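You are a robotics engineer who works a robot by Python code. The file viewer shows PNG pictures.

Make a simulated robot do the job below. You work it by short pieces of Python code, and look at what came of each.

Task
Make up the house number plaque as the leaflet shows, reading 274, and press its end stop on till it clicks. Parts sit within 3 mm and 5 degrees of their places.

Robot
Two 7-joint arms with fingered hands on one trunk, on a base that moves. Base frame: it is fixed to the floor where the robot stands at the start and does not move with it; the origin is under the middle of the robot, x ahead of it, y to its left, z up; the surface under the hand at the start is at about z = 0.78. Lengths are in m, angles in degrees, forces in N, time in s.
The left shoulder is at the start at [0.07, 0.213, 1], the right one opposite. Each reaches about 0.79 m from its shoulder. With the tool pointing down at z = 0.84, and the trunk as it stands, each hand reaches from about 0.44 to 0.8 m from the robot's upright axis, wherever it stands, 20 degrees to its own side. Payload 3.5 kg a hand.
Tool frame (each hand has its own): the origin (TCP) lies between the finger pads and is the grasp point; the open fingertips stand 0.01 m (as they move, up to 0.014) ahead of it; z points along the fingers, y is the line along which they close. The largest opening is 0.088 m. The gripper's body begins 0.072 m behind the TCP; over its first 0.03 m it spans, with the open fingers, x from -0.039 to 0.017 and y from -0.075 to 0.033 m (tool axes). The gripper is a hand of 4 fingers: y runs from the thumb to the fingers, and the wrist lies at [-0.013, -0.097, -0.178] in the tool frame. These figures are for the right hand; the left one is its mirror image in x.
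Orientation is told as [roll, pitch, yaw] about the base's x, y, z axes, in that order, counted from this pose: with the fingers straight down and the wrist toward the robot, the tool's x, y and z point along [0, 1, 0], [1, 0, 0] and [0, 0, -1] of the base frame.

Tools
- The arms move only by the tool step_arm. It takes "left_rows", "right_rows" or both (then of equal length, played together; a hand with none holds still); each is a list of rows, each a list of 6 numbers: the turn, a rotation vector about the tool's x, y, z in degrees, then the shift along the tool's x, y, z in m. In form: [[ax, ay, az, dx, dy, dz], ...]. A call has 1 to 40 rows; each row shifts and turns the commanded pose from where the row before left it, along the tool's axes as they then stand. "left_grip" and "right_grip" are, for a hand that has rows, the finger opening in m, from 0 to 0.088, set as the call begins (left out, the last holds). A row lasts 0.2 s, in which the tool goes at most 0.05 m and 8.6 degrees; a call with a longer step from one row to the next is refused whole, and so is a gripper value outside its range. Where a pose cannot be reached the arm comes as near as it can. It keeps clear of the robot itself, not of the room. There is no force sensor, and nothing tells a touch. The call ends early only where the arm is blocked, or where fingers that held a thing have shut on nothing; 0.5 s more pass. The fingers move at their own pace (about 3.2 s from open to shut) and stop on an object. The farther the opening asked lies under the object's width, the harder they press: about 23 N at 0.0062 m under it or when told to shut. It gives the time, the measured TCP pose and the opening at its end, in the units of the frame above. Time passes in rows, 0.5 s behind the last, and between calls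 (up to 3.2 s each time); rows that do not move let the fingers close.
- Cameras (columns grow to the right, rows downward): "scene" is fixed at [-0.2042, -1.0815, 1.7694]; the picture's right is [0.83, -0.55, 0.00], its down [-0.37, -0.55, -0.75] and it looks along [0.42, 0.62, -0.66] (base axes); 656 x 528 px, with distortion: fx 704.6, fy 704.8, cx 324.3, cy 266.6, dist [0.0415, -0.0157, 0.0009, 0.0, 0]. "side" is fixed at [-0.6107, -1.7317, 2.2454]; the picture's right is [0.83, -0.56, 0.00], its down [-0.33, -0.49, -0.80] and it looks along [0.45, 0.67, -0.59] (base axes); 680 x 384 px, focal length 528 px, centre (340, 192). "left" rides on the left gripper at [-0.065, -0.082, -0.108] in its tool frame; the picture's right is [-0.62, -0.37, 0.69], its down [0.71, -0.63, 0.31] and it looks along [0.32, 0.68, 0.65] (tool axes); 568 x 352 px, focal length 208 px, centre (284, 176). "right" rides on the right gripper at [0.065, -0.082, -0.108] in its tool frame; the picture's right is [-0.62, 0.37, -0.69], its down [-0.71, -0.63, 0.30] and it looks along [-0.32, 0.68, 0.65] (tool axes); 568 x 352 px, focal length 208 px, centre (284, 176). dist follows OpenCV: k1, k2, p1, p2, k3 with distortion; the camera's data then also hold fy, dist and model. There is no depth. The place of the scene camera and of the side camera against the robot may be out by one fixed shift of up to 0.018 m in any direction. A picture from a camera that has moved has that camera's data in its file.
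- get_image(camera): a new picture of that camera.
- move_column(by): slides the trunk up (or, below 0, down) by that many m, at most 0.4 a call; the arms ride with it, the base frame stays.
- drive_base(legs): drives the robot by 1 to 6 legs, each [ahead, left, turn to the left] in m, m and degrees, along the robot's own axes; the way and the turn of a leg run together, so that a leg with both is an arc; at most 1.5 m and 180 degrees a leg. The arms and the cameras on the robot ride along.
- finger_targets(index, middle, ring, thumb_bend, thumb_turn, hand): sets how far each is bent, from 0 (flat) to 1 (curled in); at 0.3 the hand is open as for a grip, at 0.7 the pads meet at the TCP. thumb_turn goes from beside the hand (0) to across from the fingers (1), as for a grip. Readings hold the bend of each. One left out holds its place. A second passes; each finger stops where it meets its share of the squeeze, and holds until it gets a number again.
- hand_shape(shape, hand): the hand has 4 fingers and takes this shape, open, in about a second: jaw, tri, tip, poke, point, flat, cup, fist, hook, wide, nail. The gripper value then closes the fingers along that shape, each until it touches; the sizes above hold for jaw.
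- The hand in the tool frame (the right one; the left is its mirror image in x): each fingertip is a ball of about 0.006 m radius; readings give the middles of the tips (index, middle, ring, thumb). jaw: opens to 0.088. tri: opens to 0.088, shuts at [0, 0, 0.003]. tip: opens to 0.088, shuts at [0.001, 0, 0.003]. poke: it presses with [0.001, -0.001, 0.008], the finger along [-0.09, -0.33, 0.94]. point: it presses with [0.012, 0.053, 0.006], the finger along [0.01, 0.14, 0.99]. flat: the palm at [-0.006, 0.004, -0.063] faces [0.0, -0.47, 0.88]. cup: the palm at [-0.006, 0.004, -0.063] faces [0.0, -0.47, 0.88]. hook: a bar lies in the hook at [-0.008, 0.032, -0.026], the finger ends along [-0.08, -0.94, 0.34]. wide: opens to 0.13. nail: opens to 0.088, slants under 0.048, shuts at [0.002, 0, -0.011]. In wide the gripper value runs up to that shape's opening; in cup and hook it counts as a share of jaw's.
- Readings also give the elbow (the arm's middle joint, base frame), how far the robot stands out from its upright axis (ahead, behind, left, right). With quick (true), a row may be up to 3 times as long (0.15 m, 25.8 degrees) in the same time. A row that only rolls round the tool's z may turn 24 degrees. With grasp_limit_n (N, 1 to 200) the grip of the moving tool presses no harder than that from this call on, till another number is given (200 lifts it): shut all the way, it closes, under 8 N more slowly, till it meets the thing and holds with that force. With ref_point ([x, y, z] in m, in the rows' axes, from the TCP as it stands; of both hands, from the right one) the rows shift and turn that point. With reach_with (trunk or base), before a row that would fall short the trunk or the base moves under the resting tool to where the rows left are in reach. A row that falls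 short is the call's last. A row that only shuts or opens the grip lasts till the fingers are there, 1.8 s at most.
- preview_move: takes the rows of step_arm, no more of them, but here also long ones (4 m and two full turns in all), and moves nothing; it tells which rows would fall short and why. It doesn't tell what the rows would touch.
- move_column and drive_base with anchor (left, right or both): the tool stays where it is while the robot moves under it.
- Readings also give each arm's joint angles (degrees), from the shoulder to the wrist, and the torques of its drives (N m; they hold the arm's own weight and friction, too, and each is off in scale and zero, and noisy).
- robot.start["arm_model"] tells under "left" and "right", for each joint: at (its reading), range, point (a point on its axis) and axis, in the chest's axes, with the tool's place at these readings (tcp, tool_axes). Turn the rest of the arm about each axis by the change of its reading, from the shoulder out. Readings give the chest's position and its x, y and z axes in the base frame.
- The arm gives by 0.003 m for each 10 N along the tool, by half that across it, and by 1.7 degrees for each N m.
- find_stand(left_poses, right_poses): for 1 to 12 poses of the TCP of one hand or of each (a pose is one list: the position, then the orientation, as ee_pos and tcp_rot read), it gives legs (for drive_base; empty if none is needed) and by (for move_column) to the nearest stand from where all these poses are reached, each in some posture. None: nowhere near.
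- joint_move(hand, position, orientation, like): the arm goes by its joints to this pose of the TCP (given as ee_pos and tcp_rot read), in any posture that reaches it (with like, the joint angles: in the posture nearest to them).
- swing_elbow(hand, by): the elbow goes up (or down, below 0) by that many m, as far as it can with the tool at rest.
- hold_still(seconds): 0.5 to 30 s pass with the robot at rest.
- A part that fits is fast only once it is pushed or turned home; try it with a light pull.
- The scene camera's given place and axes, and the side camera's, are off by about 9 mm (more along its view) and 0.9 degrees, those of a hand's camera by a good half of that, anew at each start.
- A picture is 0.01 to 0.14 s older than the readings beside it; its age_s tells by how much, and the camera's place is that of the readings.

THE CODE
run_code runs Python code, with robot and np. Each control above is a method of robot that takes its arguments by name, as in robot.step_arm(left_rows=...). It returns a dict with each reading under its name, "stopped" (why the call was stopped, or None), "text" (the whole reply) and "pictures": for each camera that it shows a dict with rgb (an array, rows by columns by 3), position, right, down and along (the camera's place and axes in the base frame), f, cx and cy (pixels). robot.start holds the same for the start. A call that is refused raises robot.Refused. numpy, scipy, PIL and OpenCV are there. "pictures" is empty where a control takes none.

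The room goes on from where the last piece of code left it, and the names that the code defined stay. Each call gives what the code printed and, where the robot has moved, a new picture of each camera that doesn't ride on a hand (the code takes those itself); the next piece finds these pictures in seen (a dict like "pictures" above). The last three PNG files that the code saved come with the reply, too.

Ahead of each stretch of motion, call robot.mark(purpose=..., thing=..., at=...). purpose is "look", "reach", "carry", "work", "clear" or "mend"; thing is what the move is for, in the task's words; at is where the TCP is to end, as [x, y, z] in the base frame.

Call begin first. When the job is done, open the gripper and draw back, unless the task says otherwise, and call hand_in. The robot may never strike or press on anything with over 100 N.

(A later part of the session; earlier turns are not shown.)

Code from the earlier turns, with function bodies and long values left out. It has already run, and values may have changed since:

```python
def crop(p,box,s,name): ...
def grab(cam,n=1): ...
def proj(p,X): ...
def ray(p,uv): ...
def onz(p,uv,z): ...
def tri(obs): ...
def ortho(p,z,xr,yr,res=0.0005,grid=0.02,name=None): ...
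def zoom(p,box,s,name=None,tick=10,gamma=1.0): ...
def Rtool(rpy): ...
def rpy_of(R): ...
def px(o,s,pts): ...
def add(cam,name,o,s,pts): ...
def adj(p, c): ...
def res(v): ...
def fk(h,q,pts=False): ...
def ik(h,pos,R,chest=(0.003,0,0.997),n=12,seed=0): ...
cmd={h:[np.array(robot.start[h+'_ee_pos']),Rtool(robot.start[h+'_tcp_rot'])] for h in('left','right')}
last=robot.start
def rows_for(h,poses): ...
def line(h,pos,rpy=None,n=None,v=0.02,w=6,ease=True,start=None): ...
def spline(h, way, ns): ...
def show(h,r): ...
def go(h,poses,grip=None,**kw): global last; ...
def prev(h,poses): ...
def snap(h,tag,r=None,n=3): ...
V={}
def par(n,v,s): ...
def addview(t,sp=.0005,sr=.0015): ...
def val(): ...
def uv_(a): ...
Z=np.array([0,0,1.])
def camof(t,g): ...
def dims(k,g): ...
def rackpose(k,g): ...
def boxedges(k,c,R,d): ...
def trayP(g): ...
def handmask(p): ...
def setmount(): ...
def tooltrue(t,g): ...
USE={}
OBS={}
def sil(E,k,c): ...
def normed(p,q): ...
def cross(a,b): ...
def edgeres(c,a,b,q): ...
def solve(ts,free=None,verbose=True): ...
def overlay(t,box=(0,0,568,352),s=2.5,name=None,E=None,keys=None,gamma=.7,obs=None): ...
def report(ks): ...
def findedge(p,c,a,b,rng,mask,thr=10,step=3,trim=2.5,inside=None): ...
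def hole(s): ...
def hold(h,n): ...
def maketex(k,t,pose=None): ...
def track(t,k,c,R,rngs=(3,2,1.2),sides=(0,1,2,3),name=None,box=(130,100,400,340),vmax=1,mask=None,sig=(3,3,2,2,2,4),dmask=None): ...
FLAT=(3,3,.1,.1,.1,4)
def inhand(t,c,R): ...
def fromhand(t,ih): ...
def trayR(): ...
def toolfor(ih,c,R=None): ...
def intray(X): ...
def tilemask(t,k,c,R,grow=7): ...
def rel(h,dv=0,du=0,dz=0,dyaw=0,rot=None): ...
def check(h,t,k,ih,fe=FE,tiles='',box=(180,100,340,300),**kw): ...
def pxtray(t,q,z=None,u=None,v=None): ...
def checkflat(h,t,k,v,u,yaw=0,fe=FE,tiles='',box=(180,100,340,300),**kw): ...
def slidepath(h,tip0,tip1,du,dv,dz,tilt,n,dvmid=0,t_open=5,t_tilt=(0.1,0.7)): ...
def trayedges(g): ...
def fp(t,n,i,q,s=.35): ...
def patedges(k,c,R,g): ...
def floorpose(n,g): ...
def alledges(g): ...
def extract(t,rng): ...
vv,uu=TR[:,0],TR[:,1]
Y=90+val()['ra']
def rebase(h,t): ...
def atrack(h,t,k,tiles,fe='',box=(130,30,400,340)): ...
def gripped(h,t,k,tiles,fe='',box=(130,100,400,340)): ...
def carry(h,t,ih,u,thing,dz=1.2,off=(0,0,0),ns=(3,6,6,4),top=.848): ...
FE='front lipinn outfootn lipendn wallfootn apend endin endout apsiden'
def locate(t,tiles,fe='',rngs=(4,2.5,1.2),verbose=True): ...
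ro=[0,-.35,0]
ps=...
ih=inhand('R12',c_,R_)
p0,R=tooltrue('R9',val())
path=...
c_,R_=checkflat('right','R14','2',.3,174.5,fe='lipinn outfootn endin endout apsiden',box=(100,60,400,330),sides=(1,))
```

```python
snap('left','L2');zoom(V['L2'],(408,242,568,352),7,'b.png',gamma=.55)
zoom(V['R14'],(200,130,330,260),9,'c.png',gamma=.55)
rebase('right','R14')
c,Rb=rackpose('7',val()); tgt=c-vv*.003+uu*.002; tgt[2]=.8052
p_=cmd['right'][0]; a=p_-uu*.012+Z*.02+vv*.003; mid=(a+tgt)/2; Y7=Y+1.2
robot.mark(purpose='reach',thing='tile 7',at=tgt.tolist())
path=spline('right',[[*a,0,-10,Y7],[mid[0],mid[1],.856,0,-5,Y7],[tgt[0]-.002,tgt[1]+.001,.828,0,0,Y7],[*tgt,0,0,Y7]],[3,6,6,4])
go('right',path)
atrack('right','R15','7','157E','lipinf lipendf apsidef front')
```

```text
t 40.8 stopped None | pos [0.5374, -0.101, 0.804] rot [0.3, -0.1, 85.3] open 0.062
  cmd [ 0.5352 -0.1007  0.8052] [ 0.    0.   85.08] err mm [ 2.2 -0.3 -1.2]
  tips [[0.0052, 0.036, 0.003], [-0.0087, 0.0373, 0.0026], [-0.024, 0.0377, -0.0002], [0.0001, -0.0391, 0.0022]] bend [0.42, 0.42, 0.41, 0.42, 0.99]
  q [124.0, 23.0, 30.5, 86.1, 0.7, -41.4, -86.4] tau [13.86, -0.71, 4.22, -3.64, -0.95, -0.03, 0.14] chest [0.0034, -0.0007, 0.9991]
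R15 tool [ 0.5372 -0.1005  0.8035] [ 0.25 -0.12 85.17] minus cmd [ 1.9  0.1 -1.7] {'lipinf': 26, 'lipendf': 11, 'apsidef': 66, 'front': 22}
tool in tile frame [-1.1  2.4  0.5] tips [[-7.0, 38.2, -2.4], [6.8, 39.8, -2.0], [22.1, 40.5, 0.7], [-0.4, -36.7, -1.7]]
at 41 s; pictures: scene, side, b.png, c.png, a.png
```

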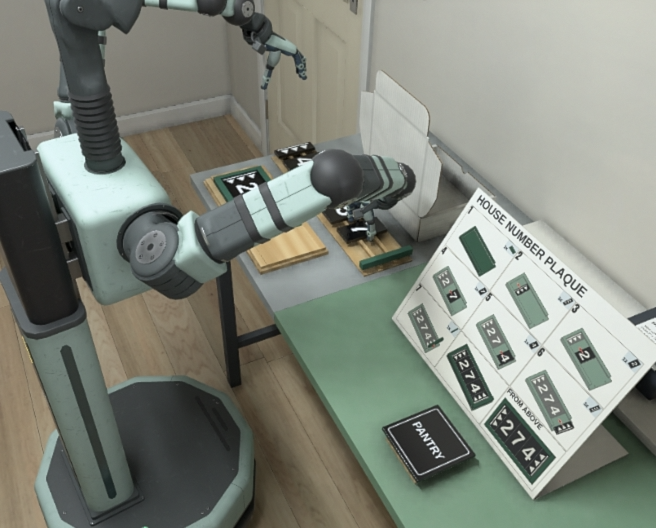

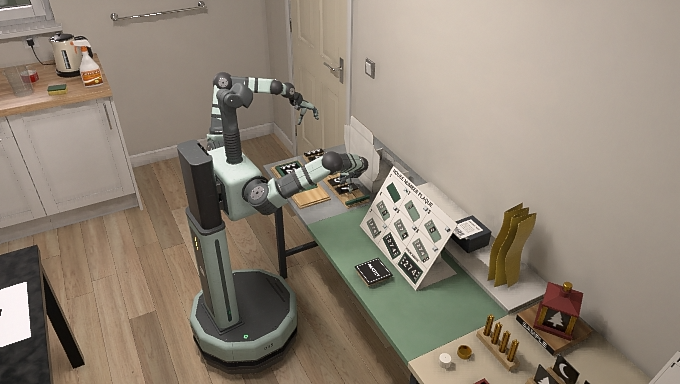

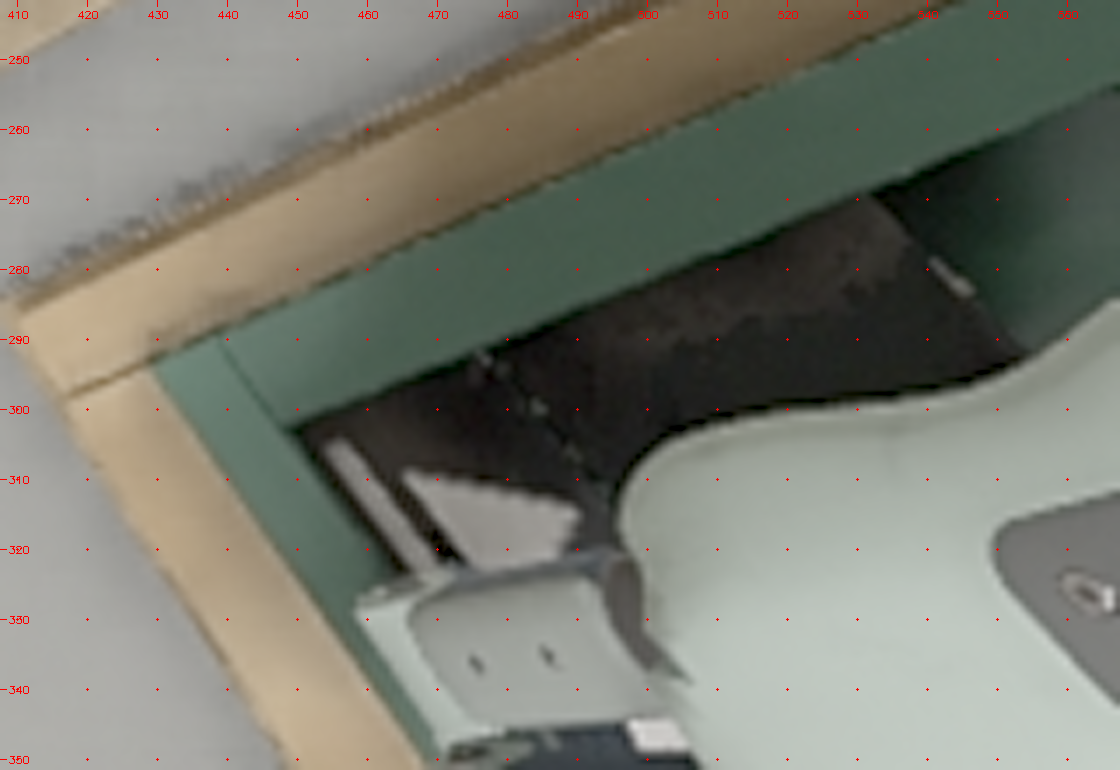

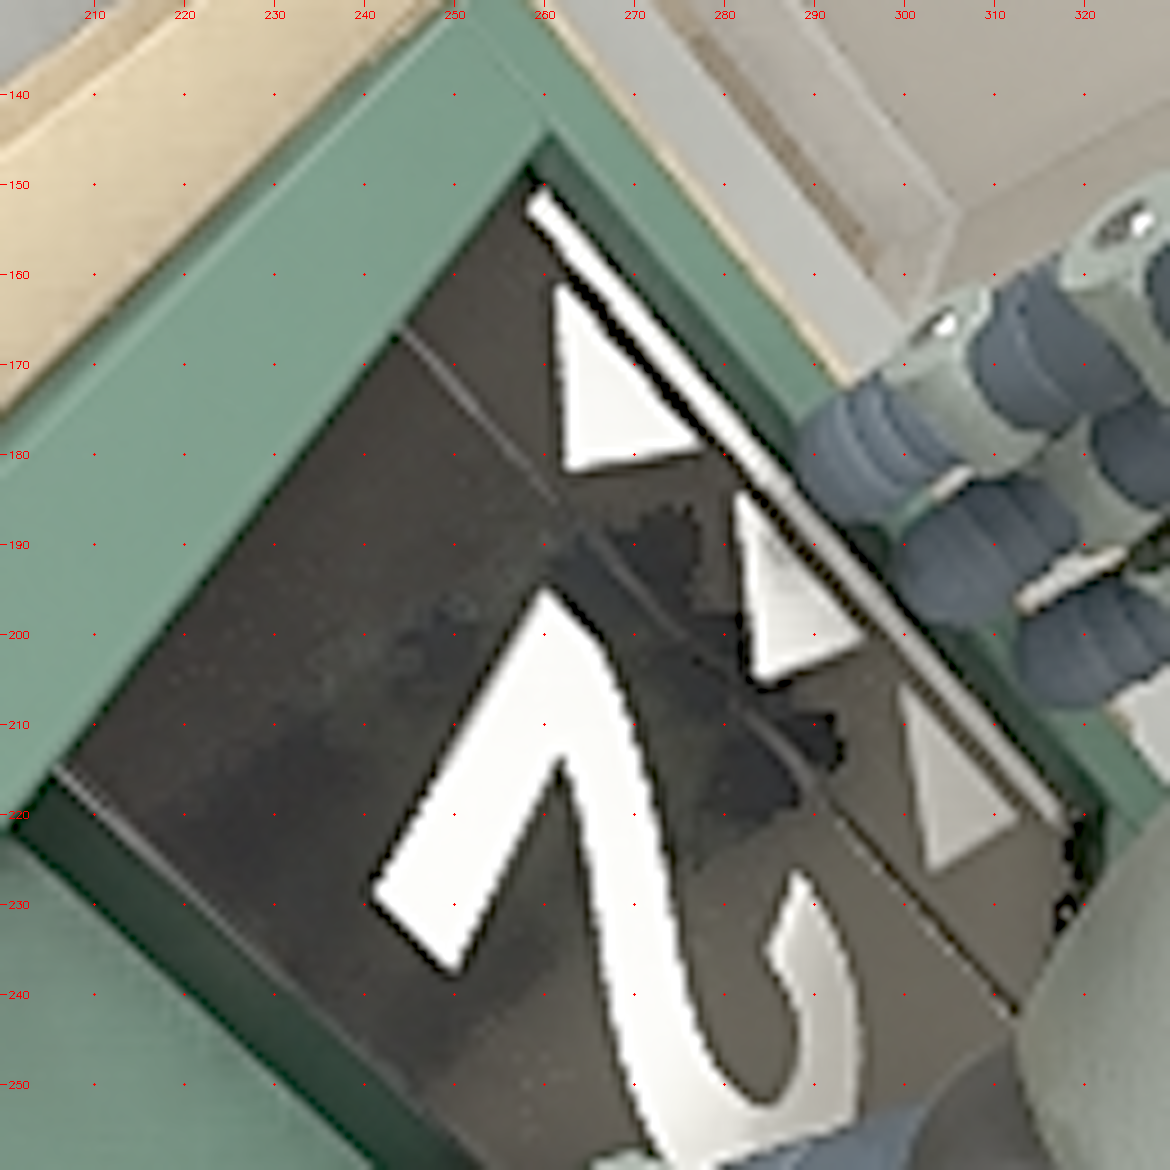

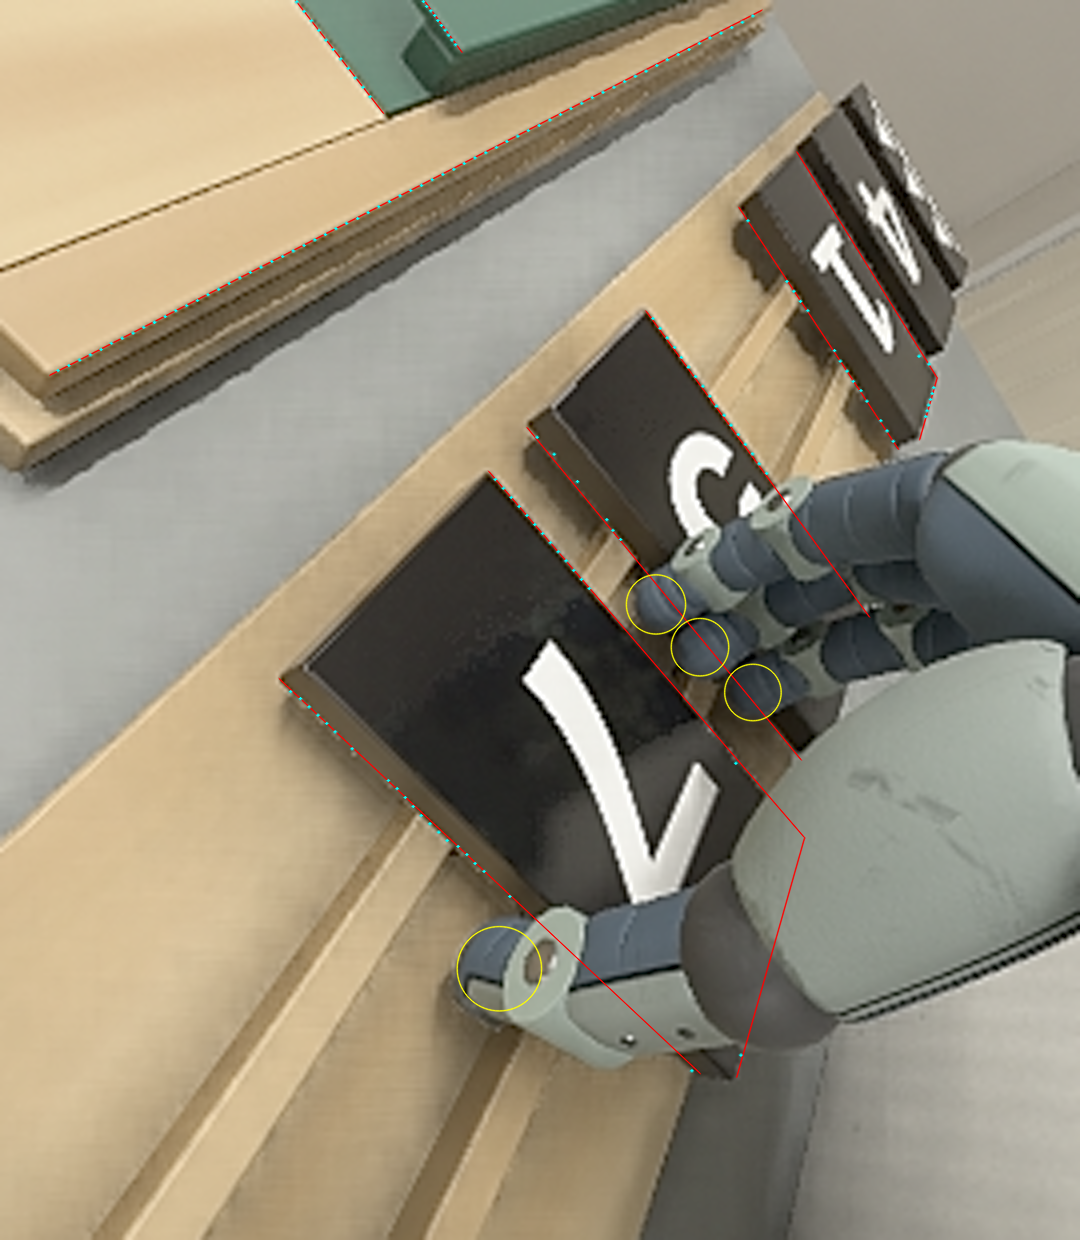

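```python
maketex('7','R1'); track('R15','7',*rackpose('7',val()),sig=FLAT,sides=(1,3)); maketex('7','R15')
go('right',[rel('right',-.5,-.8,1.4)]*5,grip=0.0,grasp_limit_n=10)
ih=gripped('right','R16','7','15','lipinf lipendf apsidef front')
```

```text
R15 7 centre [ 0.5381 -0.1029  0.8029] euler [ 0.02  0.02 -5.78] d [0.13 0.08 0.03 0.02 0.02 0.2  0.02] sd [0.12 0.1  0.09 0.1  0.1  0.17] med 0.26 114
t 42.3 stopped None | pos [0.5373, -0.1013, 0.8043] rot [0.3, 0.0, 85.3] open 0.0449
  cmd [ 0.5347 -0.1014  0.8066] [ 0.    0.   85.08] err mm [ 2.6  0.1 -2.3]
  tips [[0.0055, 0.0261, 0.0026], [-0.0087, 0.027, 0.0033], [-0.023, 0.0233, 0.0007], [0.0006, -0.0329, 0.0028]] bend [0.52, 0.52, 0.54, 0.48, 0.99]
  q [124.3, 23.0, 30.5, 86.2, 0.8, -41.5, -86.4] tau [14.02, -0.66, 3.99, -3.69, -0.94, 0.03, 0.14] chest [0.0034, -0.0007, 0.9991]
R16 tool [ 0.5367 -0.1015  0.805 ] [ 0.37 -0.14 85.14] minus cmd [ 2.1 -0.1 -1.6] {'lipinf': 26, 'lipendf': 10, 'apsidef': 65, 'front': 23}
R16 7 centre [ 0.5374 -0.105   0.8036] euler [-0.71  0.61 -6.82] d [-0.56 -2.05  0.71 -0.71  0.61 -0.84 -0.01] sd [0.3  0.29 0.43 0.67 0.51 0.29] med 0.21 101
R16 7 centre [ 0.5378 -0.1045  0.803 ] euler [ 0.01  0.01 -6.92] d [-0.17 -1.54  0.03  0.02  0.01 -0.94  0.02] sd [0.12 0.11 0.1  0.1  0.1  0.2 ] med 0.2 99
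tool in tile frame [-1.4  2.9  2. ] tips [[-7.9, 28.8, -0.5], [6.3, 30.2, -1.3], [20.7, 27.0, 1.2], [-0.9, -30.0, -0.9]]
at 42 s; pictures: scene, side, a.png
```

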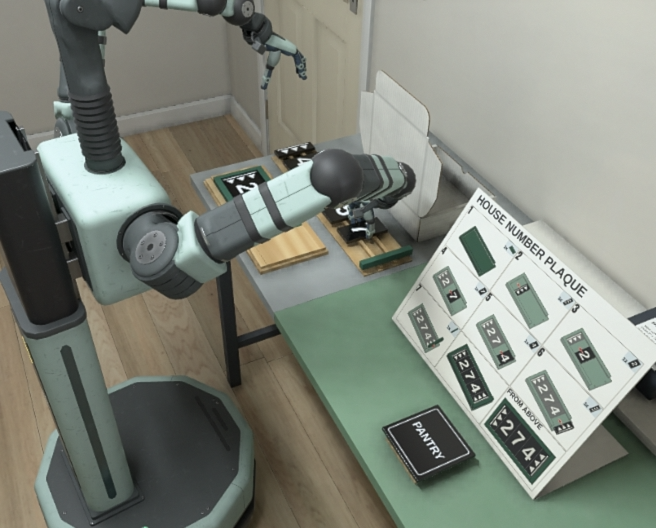

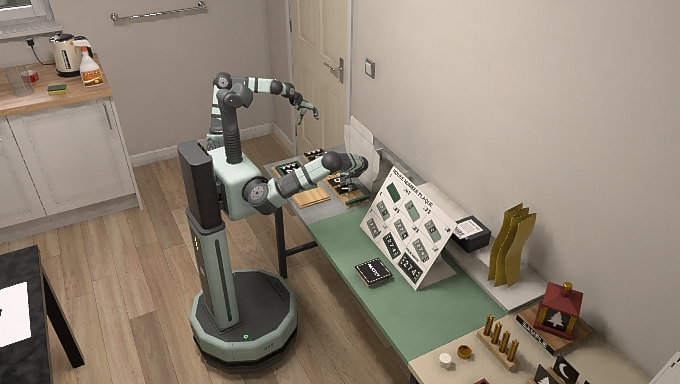

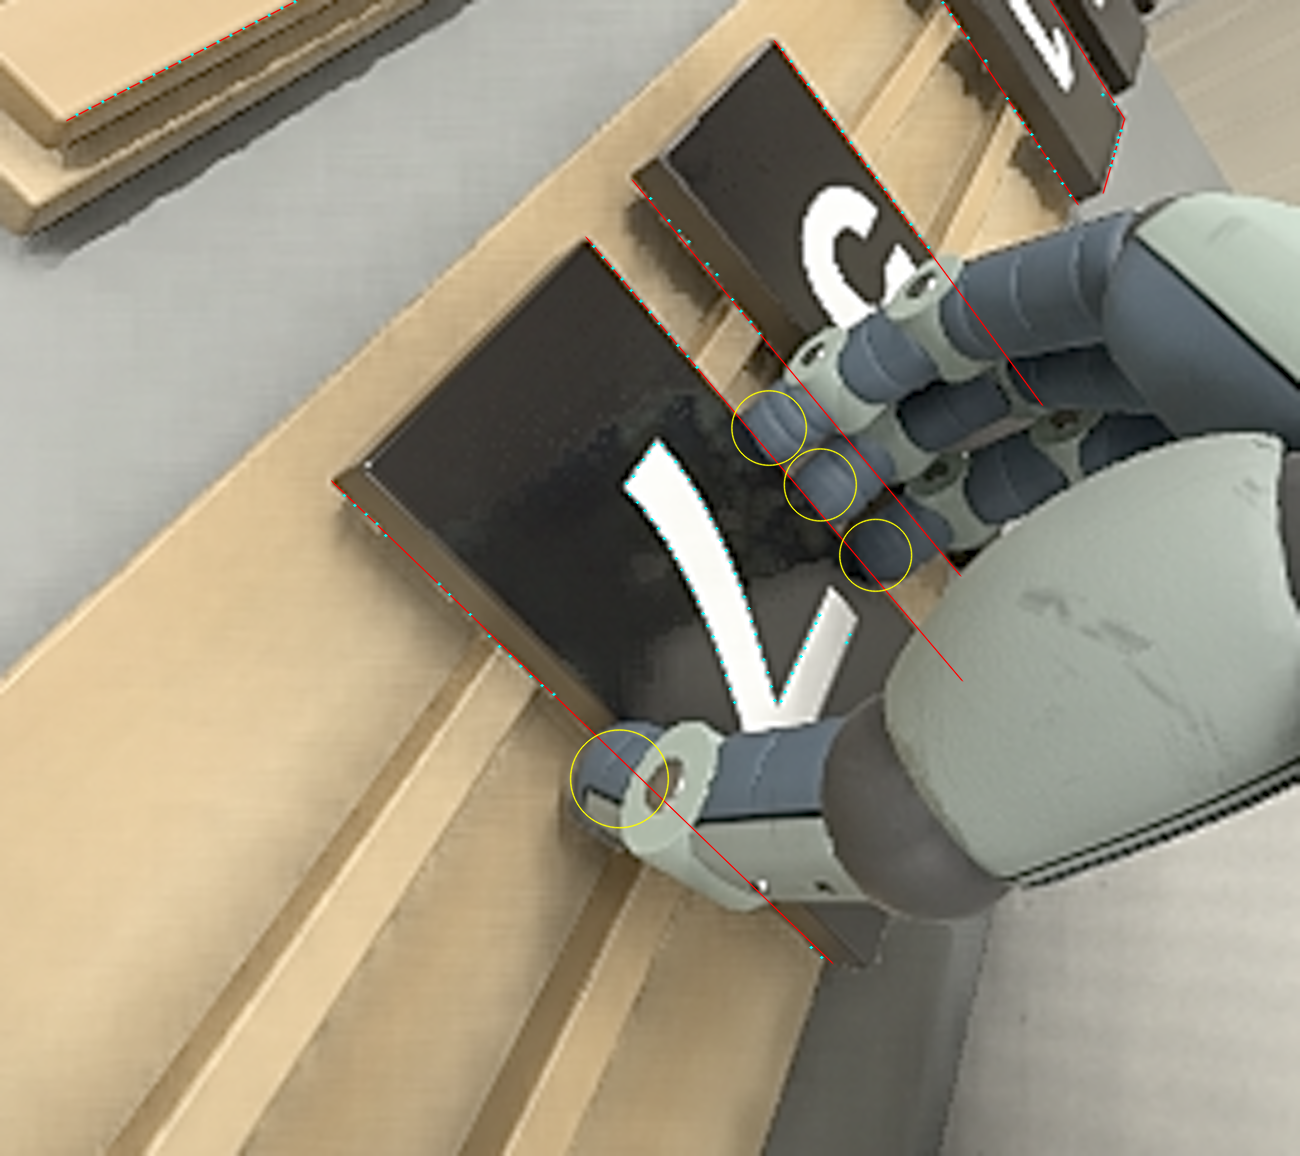

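```python
carry('right','R16',ih,-16,'tile 7',off=(0,0,0),dz=1.0,top=.842)
c_,R_=check('right','R17','7',ih,fe=FE,box=(30,50,380,340),sides=(1,3),rngs=(4,3,2,1.2))
zoom(V['R17'],(200,115,290,205),12,'b.png',tick=5,gamma=.7);
```

```text
t 43.4 stopped stopped in row 4 (right hand): the held thing left the tool; the commanded pose is now the measured one | pos [0.5325, -0.0996, 0.8262] rot [0.3, -0.1, 85.3] open 0.02
  cmd [ 0.373  -0.0284  0.8099] [ 0.35 -0.13 86.02] err mm [159.5 -71.2  16.3]
  tips [[0.0048, 0.0137, 0.0032], [-0.0097, 0.0168, 0.0028], [-0.0229, 0.0193, 0.0], [0.0005, -0.0144, 0.0022]] bend [0.63, 0.6, 0.59, 0.61, 1.0]
  q [127.4, 23.4, 30.8, 87.6, 1.4, -42.8, -85.0] tau [13.81, -0.69, 3.84, -3.86, -0.92, -0.09, 0.14] chest [0.0033, -0.0005, 0.9991]
time: 43.4
left_ee_pos: [0.5234, 0.203, 1.0191]
left_tcp_rot: [0.1, 0.2, 0.0]
left_opening: 0.0878
left_shape: jaw
left_bend: [0.3, 0.3, 0.3, 0.3, 0.97]
left_fingertips: [[-0.0046, 0.0488, 0.0018], [0.0097, 0.0499, 0.0031], [0.0233, 0.0498, 0.0004], [-0.0002, -0.0497, 0.0015]]
left_joint angles: [166.4, 20.5, 25.5, 103.1, 36.5, -26.3, -16.2]
left_joint torques: [9.91, -1.88, 2.54, -5.22, -0.3, 0.47, 0.08]
left_elbow: [0.164, 0.3048, 1.2672]
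right_ee_pos: [0.5325, -0.0996, 0.8262]
right_tcp_rot: [0.3, -0.1, 85.3]
right_opening: 0.02
right_shape: jaw
right_bend: [0.63, 0.6, 0.59, 0.61, 1.0]
right_fingertips: [[0.0048, 0.0137, 0.0032], [-0.0097, 0.0168, 0.0028], [-0.0229, 0.0193, 0.0], [0.0005, -0.0144, 0.0022]]
right_joint angles: [127.4, 23.4, 30.8, 87.6, 1.4, -42.8, -85.0]
right_joint torques: [13.81, -0.69, 3.84, -3.86, -0.92, -0.09, 0.14]
right_elbow: [0.3062, -0.317, 1.1483]
right joints allow a turn about the tool's z of: [160.0, -160.0]
trunk travel left (down, up): [-0.562, 0.278]
robot x, y, heading: [0.0017, -0.0003, 0.2]
stands out: [0.587, 0.265, 0.375, 0.391]
chest position: [0.0033, -0.0005, 0.9991]
chest axes: [[1.0, 0.0, -0.003], [0.0, 1.0, -0.0001], [0.003, 0.0001, 1.0]]
stopped in row 4 (right hand): the held thing left the tool; the commanded pose is now the measured one
R17 tool [ 0.5327 -0.0999  0.8264] [ 0.3  -0.07 85.32] minus cmd [159.7 -71.5  16.5] {'front': 33, 'apend': 61, 'endin': 8, 'endout': 10}
tips [[159.8, -53.8, 24.3], [174.2, -50.4, 24.7], [187.3, -47.6, 27.4], [164.7, -81.8, 25.3]]
R17 7 centre [ 0.5354 -0.1017  0.8252] euler [ 0.14  0.04 -6.53] d [1.61 1.21 0.89 0.19 0.1  0.22 0.01] sd [2.03 1.34 1.74 1.72 1.78 2.42] med 0.11 16
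centre [167.8 -68.9  26.4] rot in tray [ 0.14  0.04 -0.48] corners [[218.0, -44.7, 26.4], [217.6, -94.0, 26.3], [117.5, -93.2, 26.3], [118.0, -43.8, 26.5]]
at 44 s; pictures: scene, side, a.png, b.png
```

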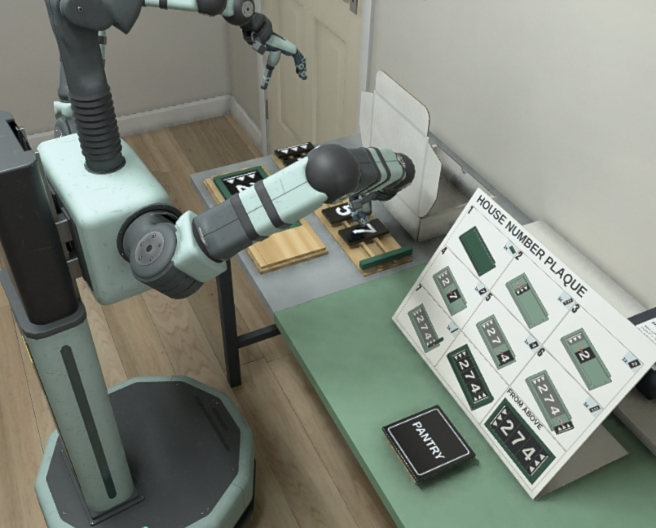

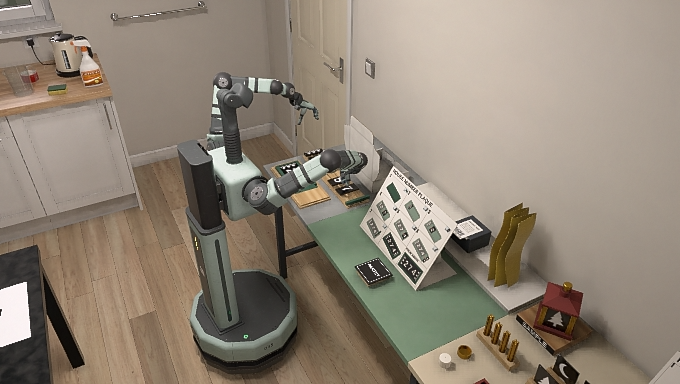

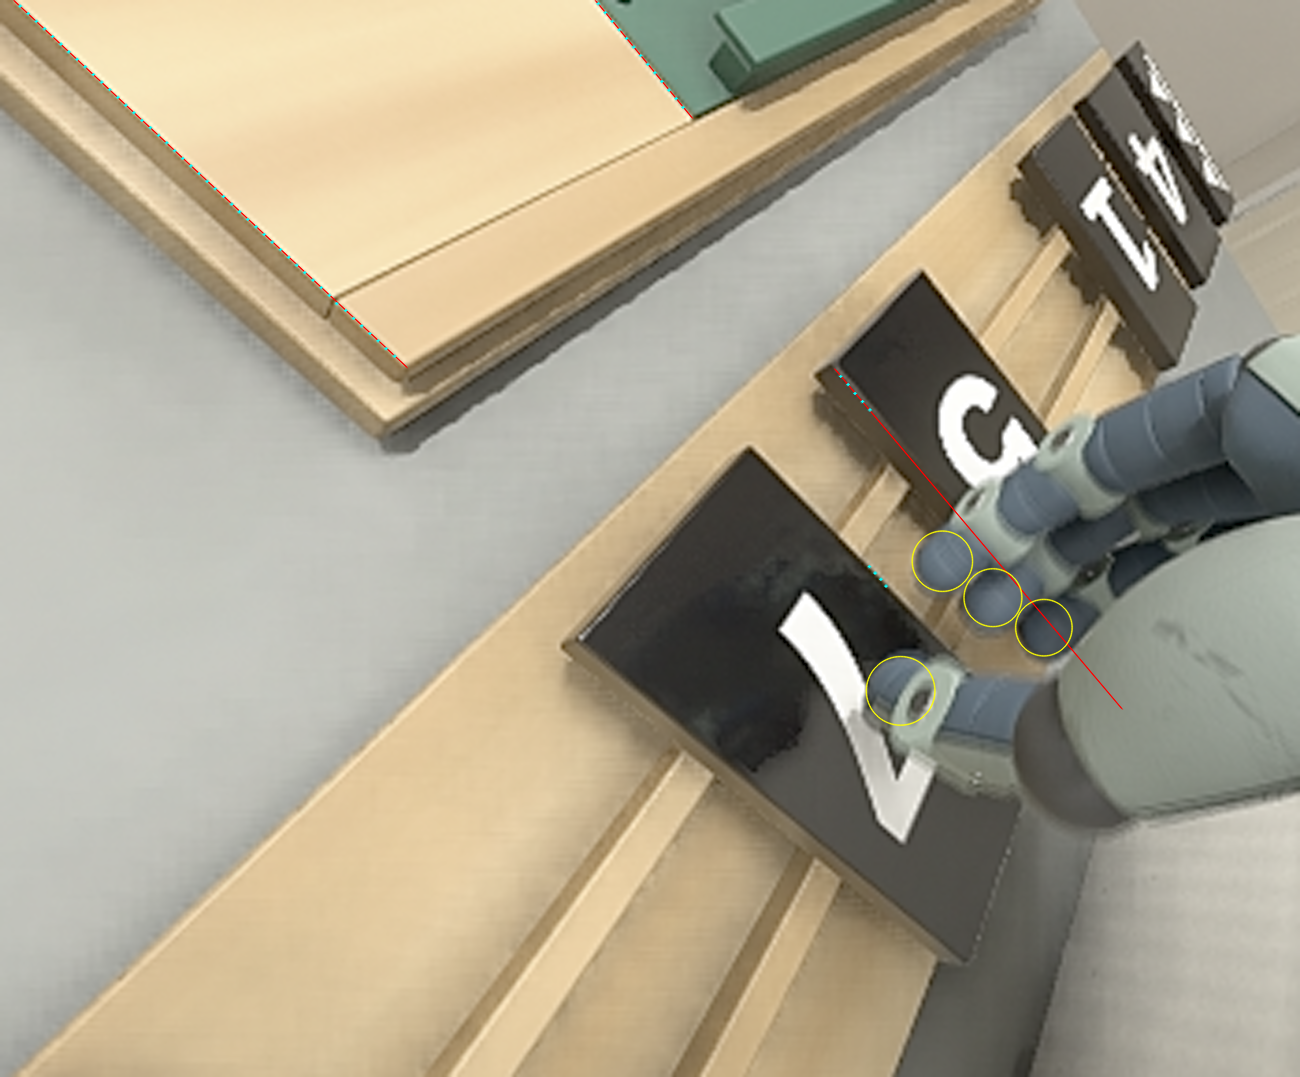

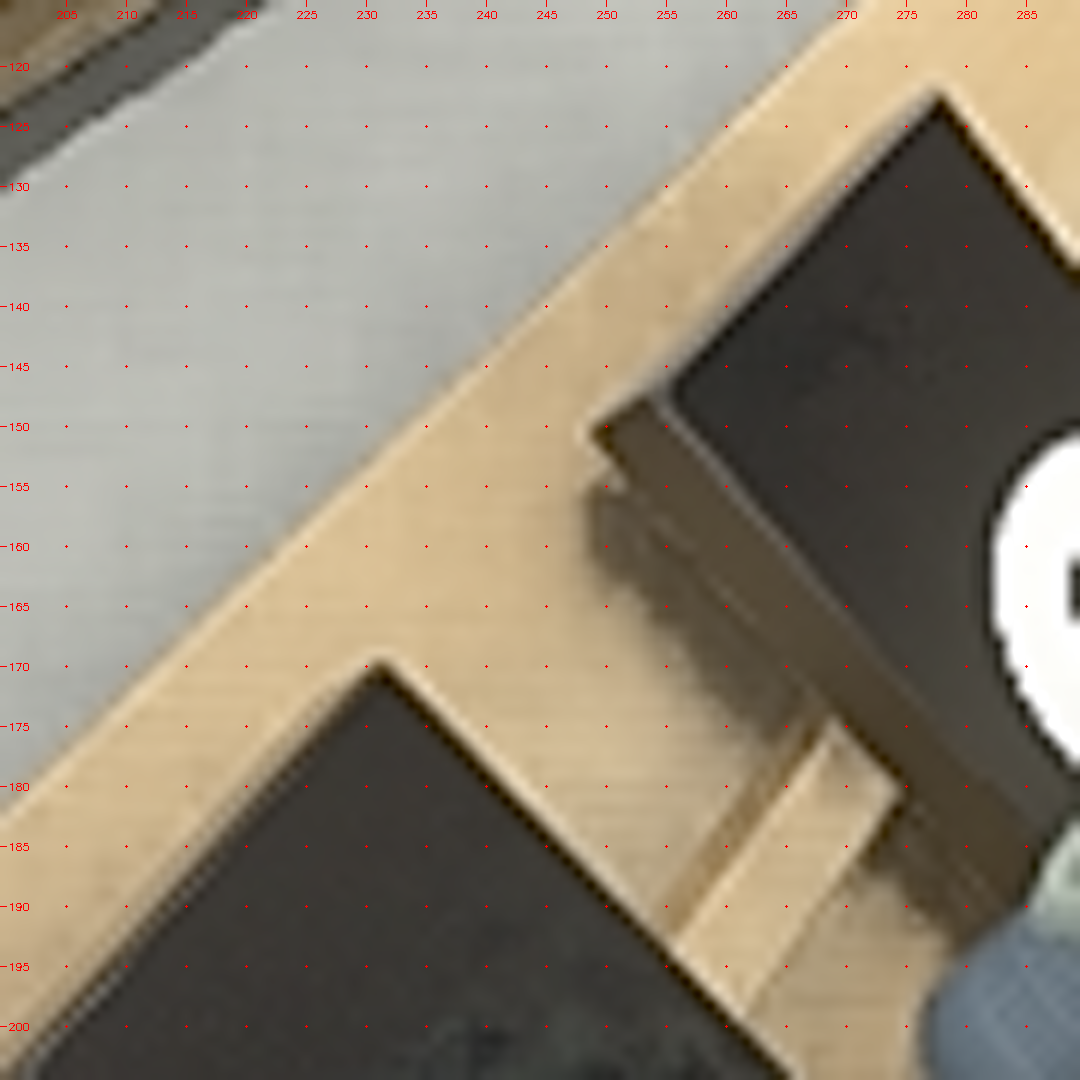

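```python
def go(h,poses,grip=None,**kw):
    global last
    a={h+'_rows':rows_for(h,poses)}
    if grip is not None: a[h+'_grip']=grip
    r=robot.step_arm(**a,**kw); cmd[h]=list(poses[-1]); last=r; show(h,r)
    if r['stopped']:
        cmd[h]=[np.array(r[h+'_ee_pos']),Rtool(r[h+'_tcp_rot'])]; raise RuntimeError(r['stopped'])
    return r
cmd['right']=[np.array(last['right_ee_pos']),Rtool(last['right_tcp_rot'])]
snap('right','R18'); locate('R18','15E','lipinf lipendf apsidef front apend'); rebase('right','R18')
cam=camof('R18',val()); s_=1300/350
cs=np.array([onz(cam,q,val()['zt']) for q in px((30,50),s_,[(750,447),(578,643),(972,955)])]); print(cs)
c=(cs[0]+cs[2])/2; d=cs[2]-cs[1]; a=np.degrees(np.arctan2(d[1],d[0])); u_,v_=uv_(a)
c,Rb=track('R18','7',c,np.stack([v_,u_,Z],1),sig=FLAT,sides=(0,1,3),name='a.png')
def setrack(k,c,Rb):
    g=val(); u,v=uv_(g['ra']); d=c-np.array([g['rx'],g['ry'],0]); MOVED[k]=(c,Rb)
MOVED={}
_rackpose=rackpose
def rackpose(k,g): return MOVED[k] if k in MOVED else _rackpose(k,g)
MOVED['7']=(c,Rb)
```

```text
R18 tool [ 0.5329 -0.0999  0.8253] [ 0.38 -0.33 85.15] minus cmd [ 0.4 -0.3 -0.9] {'lipinf': 27, 'lipendf': 9, 'apsidef': 65, 'front': 32, 'apend': 61}
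[[ 0.48946147 -0.08240123  0.80292205]
 [ 0.48568785 -0.1317712   0.80292205]
 [ 0.583838   -0.13795239  0.80292205]]
R18 7 centre [ 0.5366 -0.1107  0.8029] euler [ 0.01  0.03 -4.89] d [-0.01 -0.57  0.    0.01  0.03 -1.29  0.13] sd [0.17 0.08 0.1  0.1  0.1  0.16] med 0.23 81
at 44 s; pictures: a.png
```

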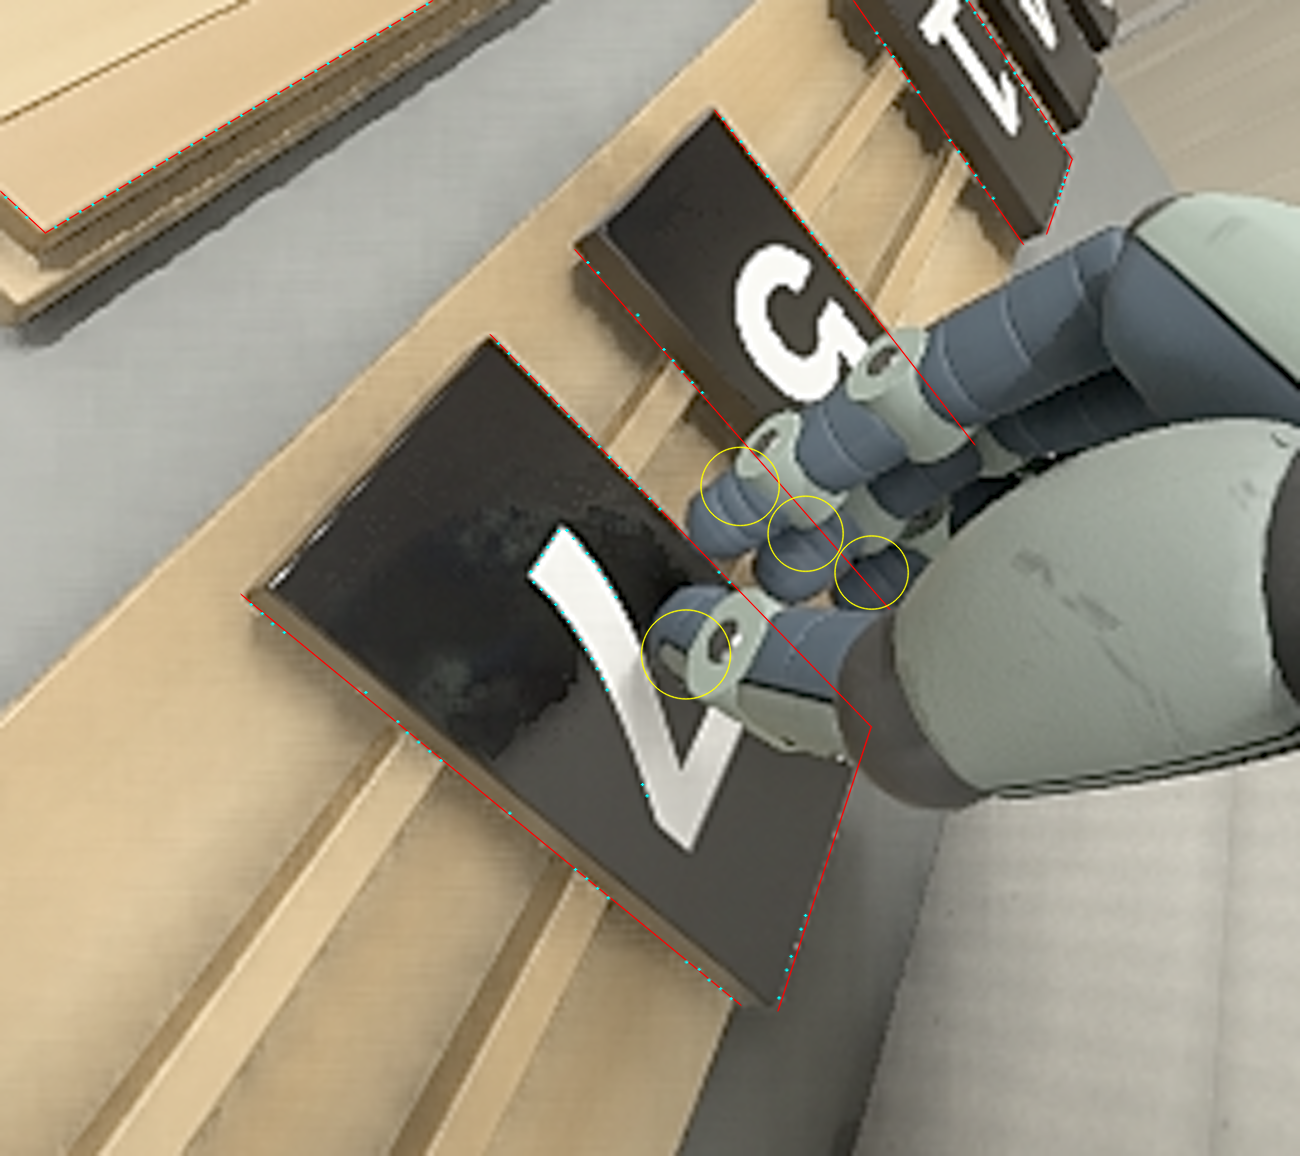

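```python
c,Rb=rackpose('7',val()); tgt=c-vv*.0015+uu*.0015; tgt[2]=.8026; Y7=86.3
robot.mark(purpose='mend',thing='tile 7',at=tgt.tolist())
go('right',spline('right',[[tgt[0],tgt[1],.819,0.2,0,Y7],[*tgt,0.2,0,Y7]],[10,4]),grip=0.064)
atrack('right','R19','7','157E','lipinf lipendf apsidef front')
```

```text
t 48.0 stopped None | pos [0.5353, -0.1091, 0.8029] rot [-0.1, 0.3, 86.3] open 0.0658
  cmd [ 0.5353 -0.1091  0.8026] [ 0.2  0.  86.3] err mm [-0.  -0.   0.3]
  tips [[0.0047, 0.0367, 0.0032], [-0.0088, 0.0377, 0.0043], [-0.0229, 0.038, 0.0001], [0.0003, -0.0391, 0.0031]] bend [0.41, 0.41, 0.41, 0.39, 0.99]
  q [124.8, 23.5, 29.0, 86.7, -0.1, -42.0, -87.6] tau [13.25, -1.33, 4.09, -3.92, -1.0, 0.1, 0.16] chest [0.0036, -0.0006, 0.9991]
R19 tool [ 0.5346 -0.1092  0.802 ] [ 0.1  -0.04 86.12] minus cmd [-0.7 -0.1 -0.6] {'lipinf': 24, 'lipendf': 10, 'apsidef': 60, 'front': 21}
tool in tile frame [-2.2  1.4 -0.9] tips [[-7.6, 38.0, -4.1], [5.9, 39.2, -5.2], [20.0, 39.8, -1.0], [-1.8, -37.7, -4.0]]
at 48 s; pictures: scene, side, a.png
```

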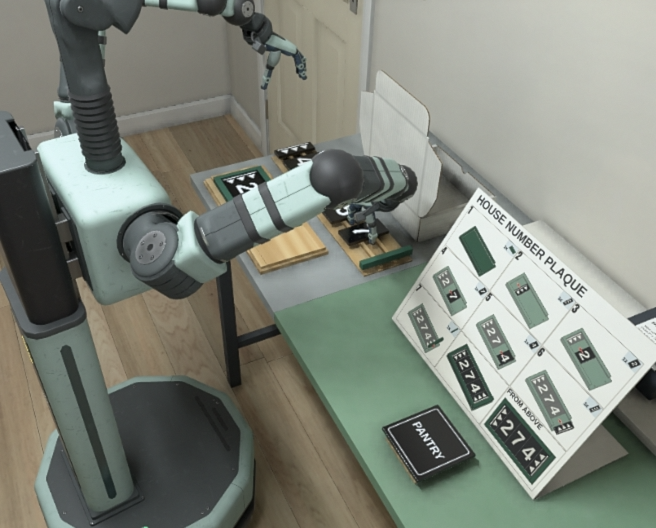

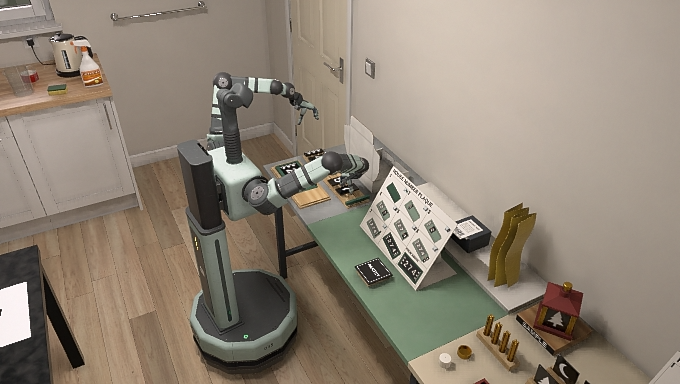

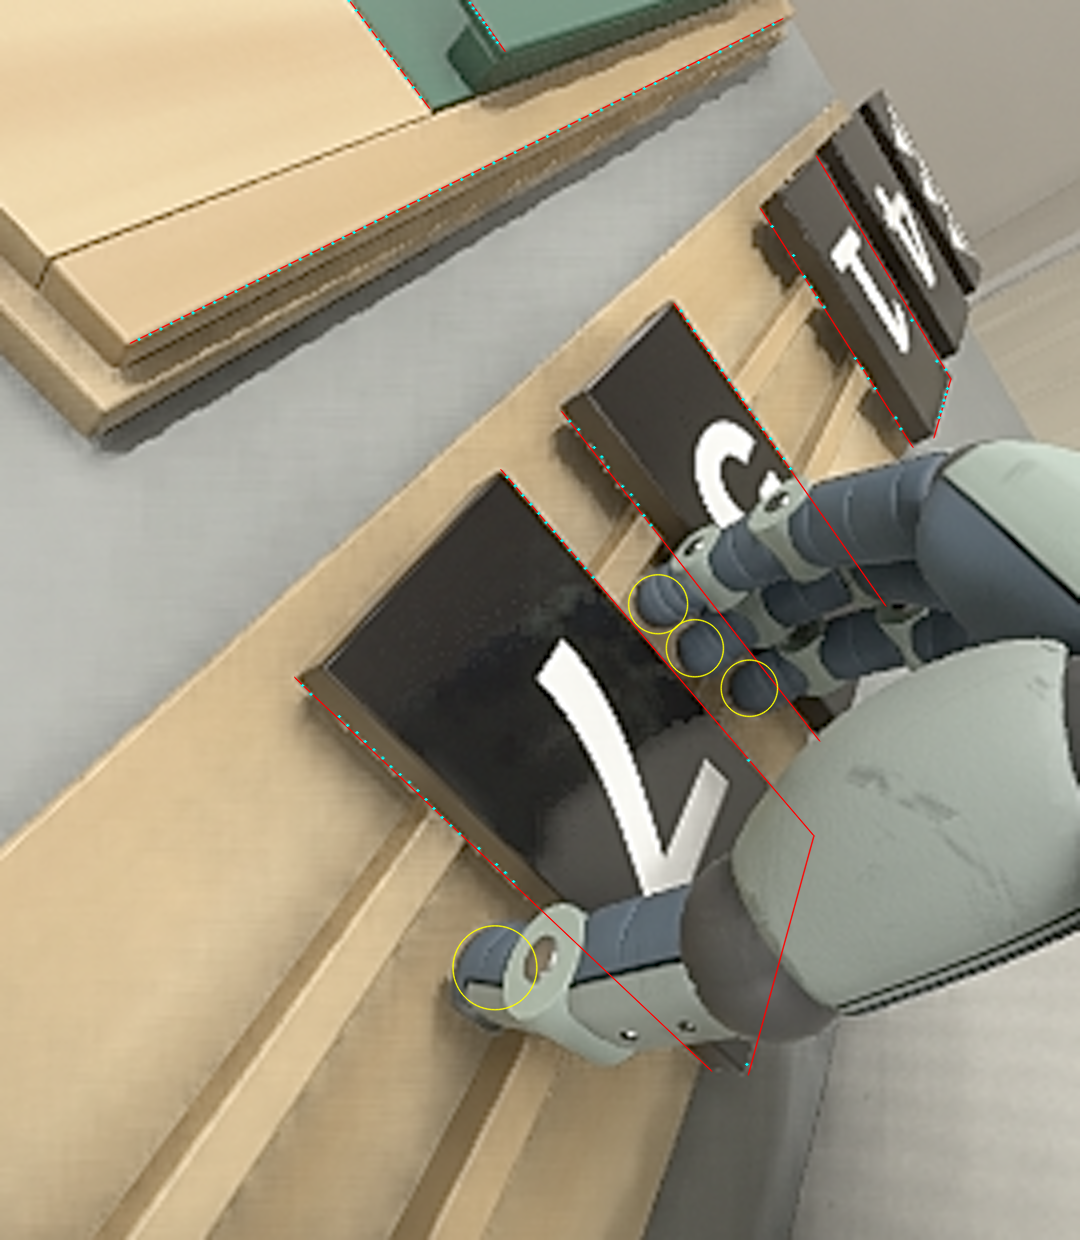

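```python
go('right',[rel('right',0,0,.3)]*5,grip=0.0,grasp_limit_n=10)
ih=gripped('right','R20','7','15','lipinf lipendf apsidef front')
assert 0.042<last['right_opening']<0.051
carry('right','R20',ih,-16,'tile 7',off=(0,0,0),dz=3.4,top=.842)
c_,R_=check('right','R21','7',ih,fe=FE,box=(30,50,380,340),sides=(1,3),rngs=(4,3,2,1.2))
zoom(V['R21'],(200,115,290,205),12,'b.png',tick=5,gamma=.7);
```

```text
t 50.2 stopped None | pos [0.5355, -0.1076, 0.8029] rot [-0.1, 0.3, 86.3] open 0.043
  cmd [ 0.5353 -0.1091  0.8029] [ 0.2  0.  86.3] err mm [0.2 1.5 0. ]
  tips [[0.0055, 0.0267, 0.003], [-0.0088, 0.026, 0.0033], [-0.0233, 0.0264, 0.0011], [0.0012, -0.0304, 0.0021]] bend [0.51, 0.51, 0.52, 0.5, 0.99]
  q [124.8, 23.5, 29.1, 86.7, -0.1, -42.0, -87.6] tau [14.18, -0.78, 4.06, -3.91, -0.91, -0.08, 0.15] chest [0.0036, -0.0006, 0.9991]
R20 tool [ 0.5348 -0.1096  0.8029] [ 0.11  0.08 86.12] minus cmd [-0.5 -0.5  0. ] {'lipinf': 24, 'lipendf': 10, 'apsidef': 60, 'front': 22}
R20 7 centre [ 0.5364 -0.1122  0.8039] euler [-0.94  0.89 -5.95] d [-0.23 -1.48  0.96 -0.94  0.86 -1.05  0.03] sd [0.32 0.32 0.45 0.68 0.54 0.3 ] med 0.21 92
R20 7 centre [ 0.537  -0.1115  0.803 ] euler [ 0.02  0.06 -6.16] d [ 0.32 -0.76  0.03  0.02  0.02 -1.27  0.05] sd [0.13 0.11 0.1  0.1  0.1  0.21] med 0.26 92
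tool in tile frame [-2.3  1.7 -0. ] tips [[-8.9, 28.2, -3.1], [5.4, 28.0, -3.4], [19.9, 29.0, -1.2], [-2.3, -28.7, -2.1]]
t 54.3 stopped None | pos [0.3714, -0.0285, 0.8112] rot [-0.1, 0.3, 86.3] open 0.0437
  cmd [ 0.372  -0.0294  0.8103] [ 0.06  0.1  86.23] err mm [-0.6  0.9  0.9]
  tips [[0.0049, 0.0259, 0.0027], [-0.0086, 0.026, 0.0043], [-0.0233, 0.0264, 0.0011], [0.0001, -0.0322, 0.0038]] bend [0.52, 0.51, 0.52, 0.48, 1.0]
  q [138.6, 23.6, 35.0, 126.3, 3.6, -13.6, -75.8] tau [10.27, -0.37, 4.05, -3.06, -1.2, 0.13, 0.15] chest [0.0032, -0.0004, 0.9987]
R21 tool [ 0.3717 -0.0287  0.8116] [-0.09  0.23 86.28] minus cmd [-0.3  0.7  1.4] {'front': 3, 'lipinn': 33, 'outfootn': 34, 'lipendn': 10, 'wallfootn': 5, 'apend': 59, 'endin': 19, 'endout': 25, 'apsiden': 102}
tips [[-8.7, 12.1, 9.9], [4.8, 12.7, 8.4], [19.5, 13.7, 11.6], [-1.5, -45.8, 9.1]]
R21 7 centre [ 0.3734 -0.0319  0.8126] euler [-0.67  1.58 -5.16] d [-0.45 -1.24  0.92 -0.56  1.73  0.85  0.01] sd [0.31 0.31 0.44 0.68 0.49 0.27] med 0.19 99
centre [ -0.7 -16.6  13.7] rot in tray [-0.67  1.58  0.89] corners [[48.9, 8.8, 12.0], [49.7, -40.5, 12.6], [-50.3, -42.0, 15.4], [-51.1, 7.3, 14.8]]
at 54 s; pictures: scene, side, a.png, b.png
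```

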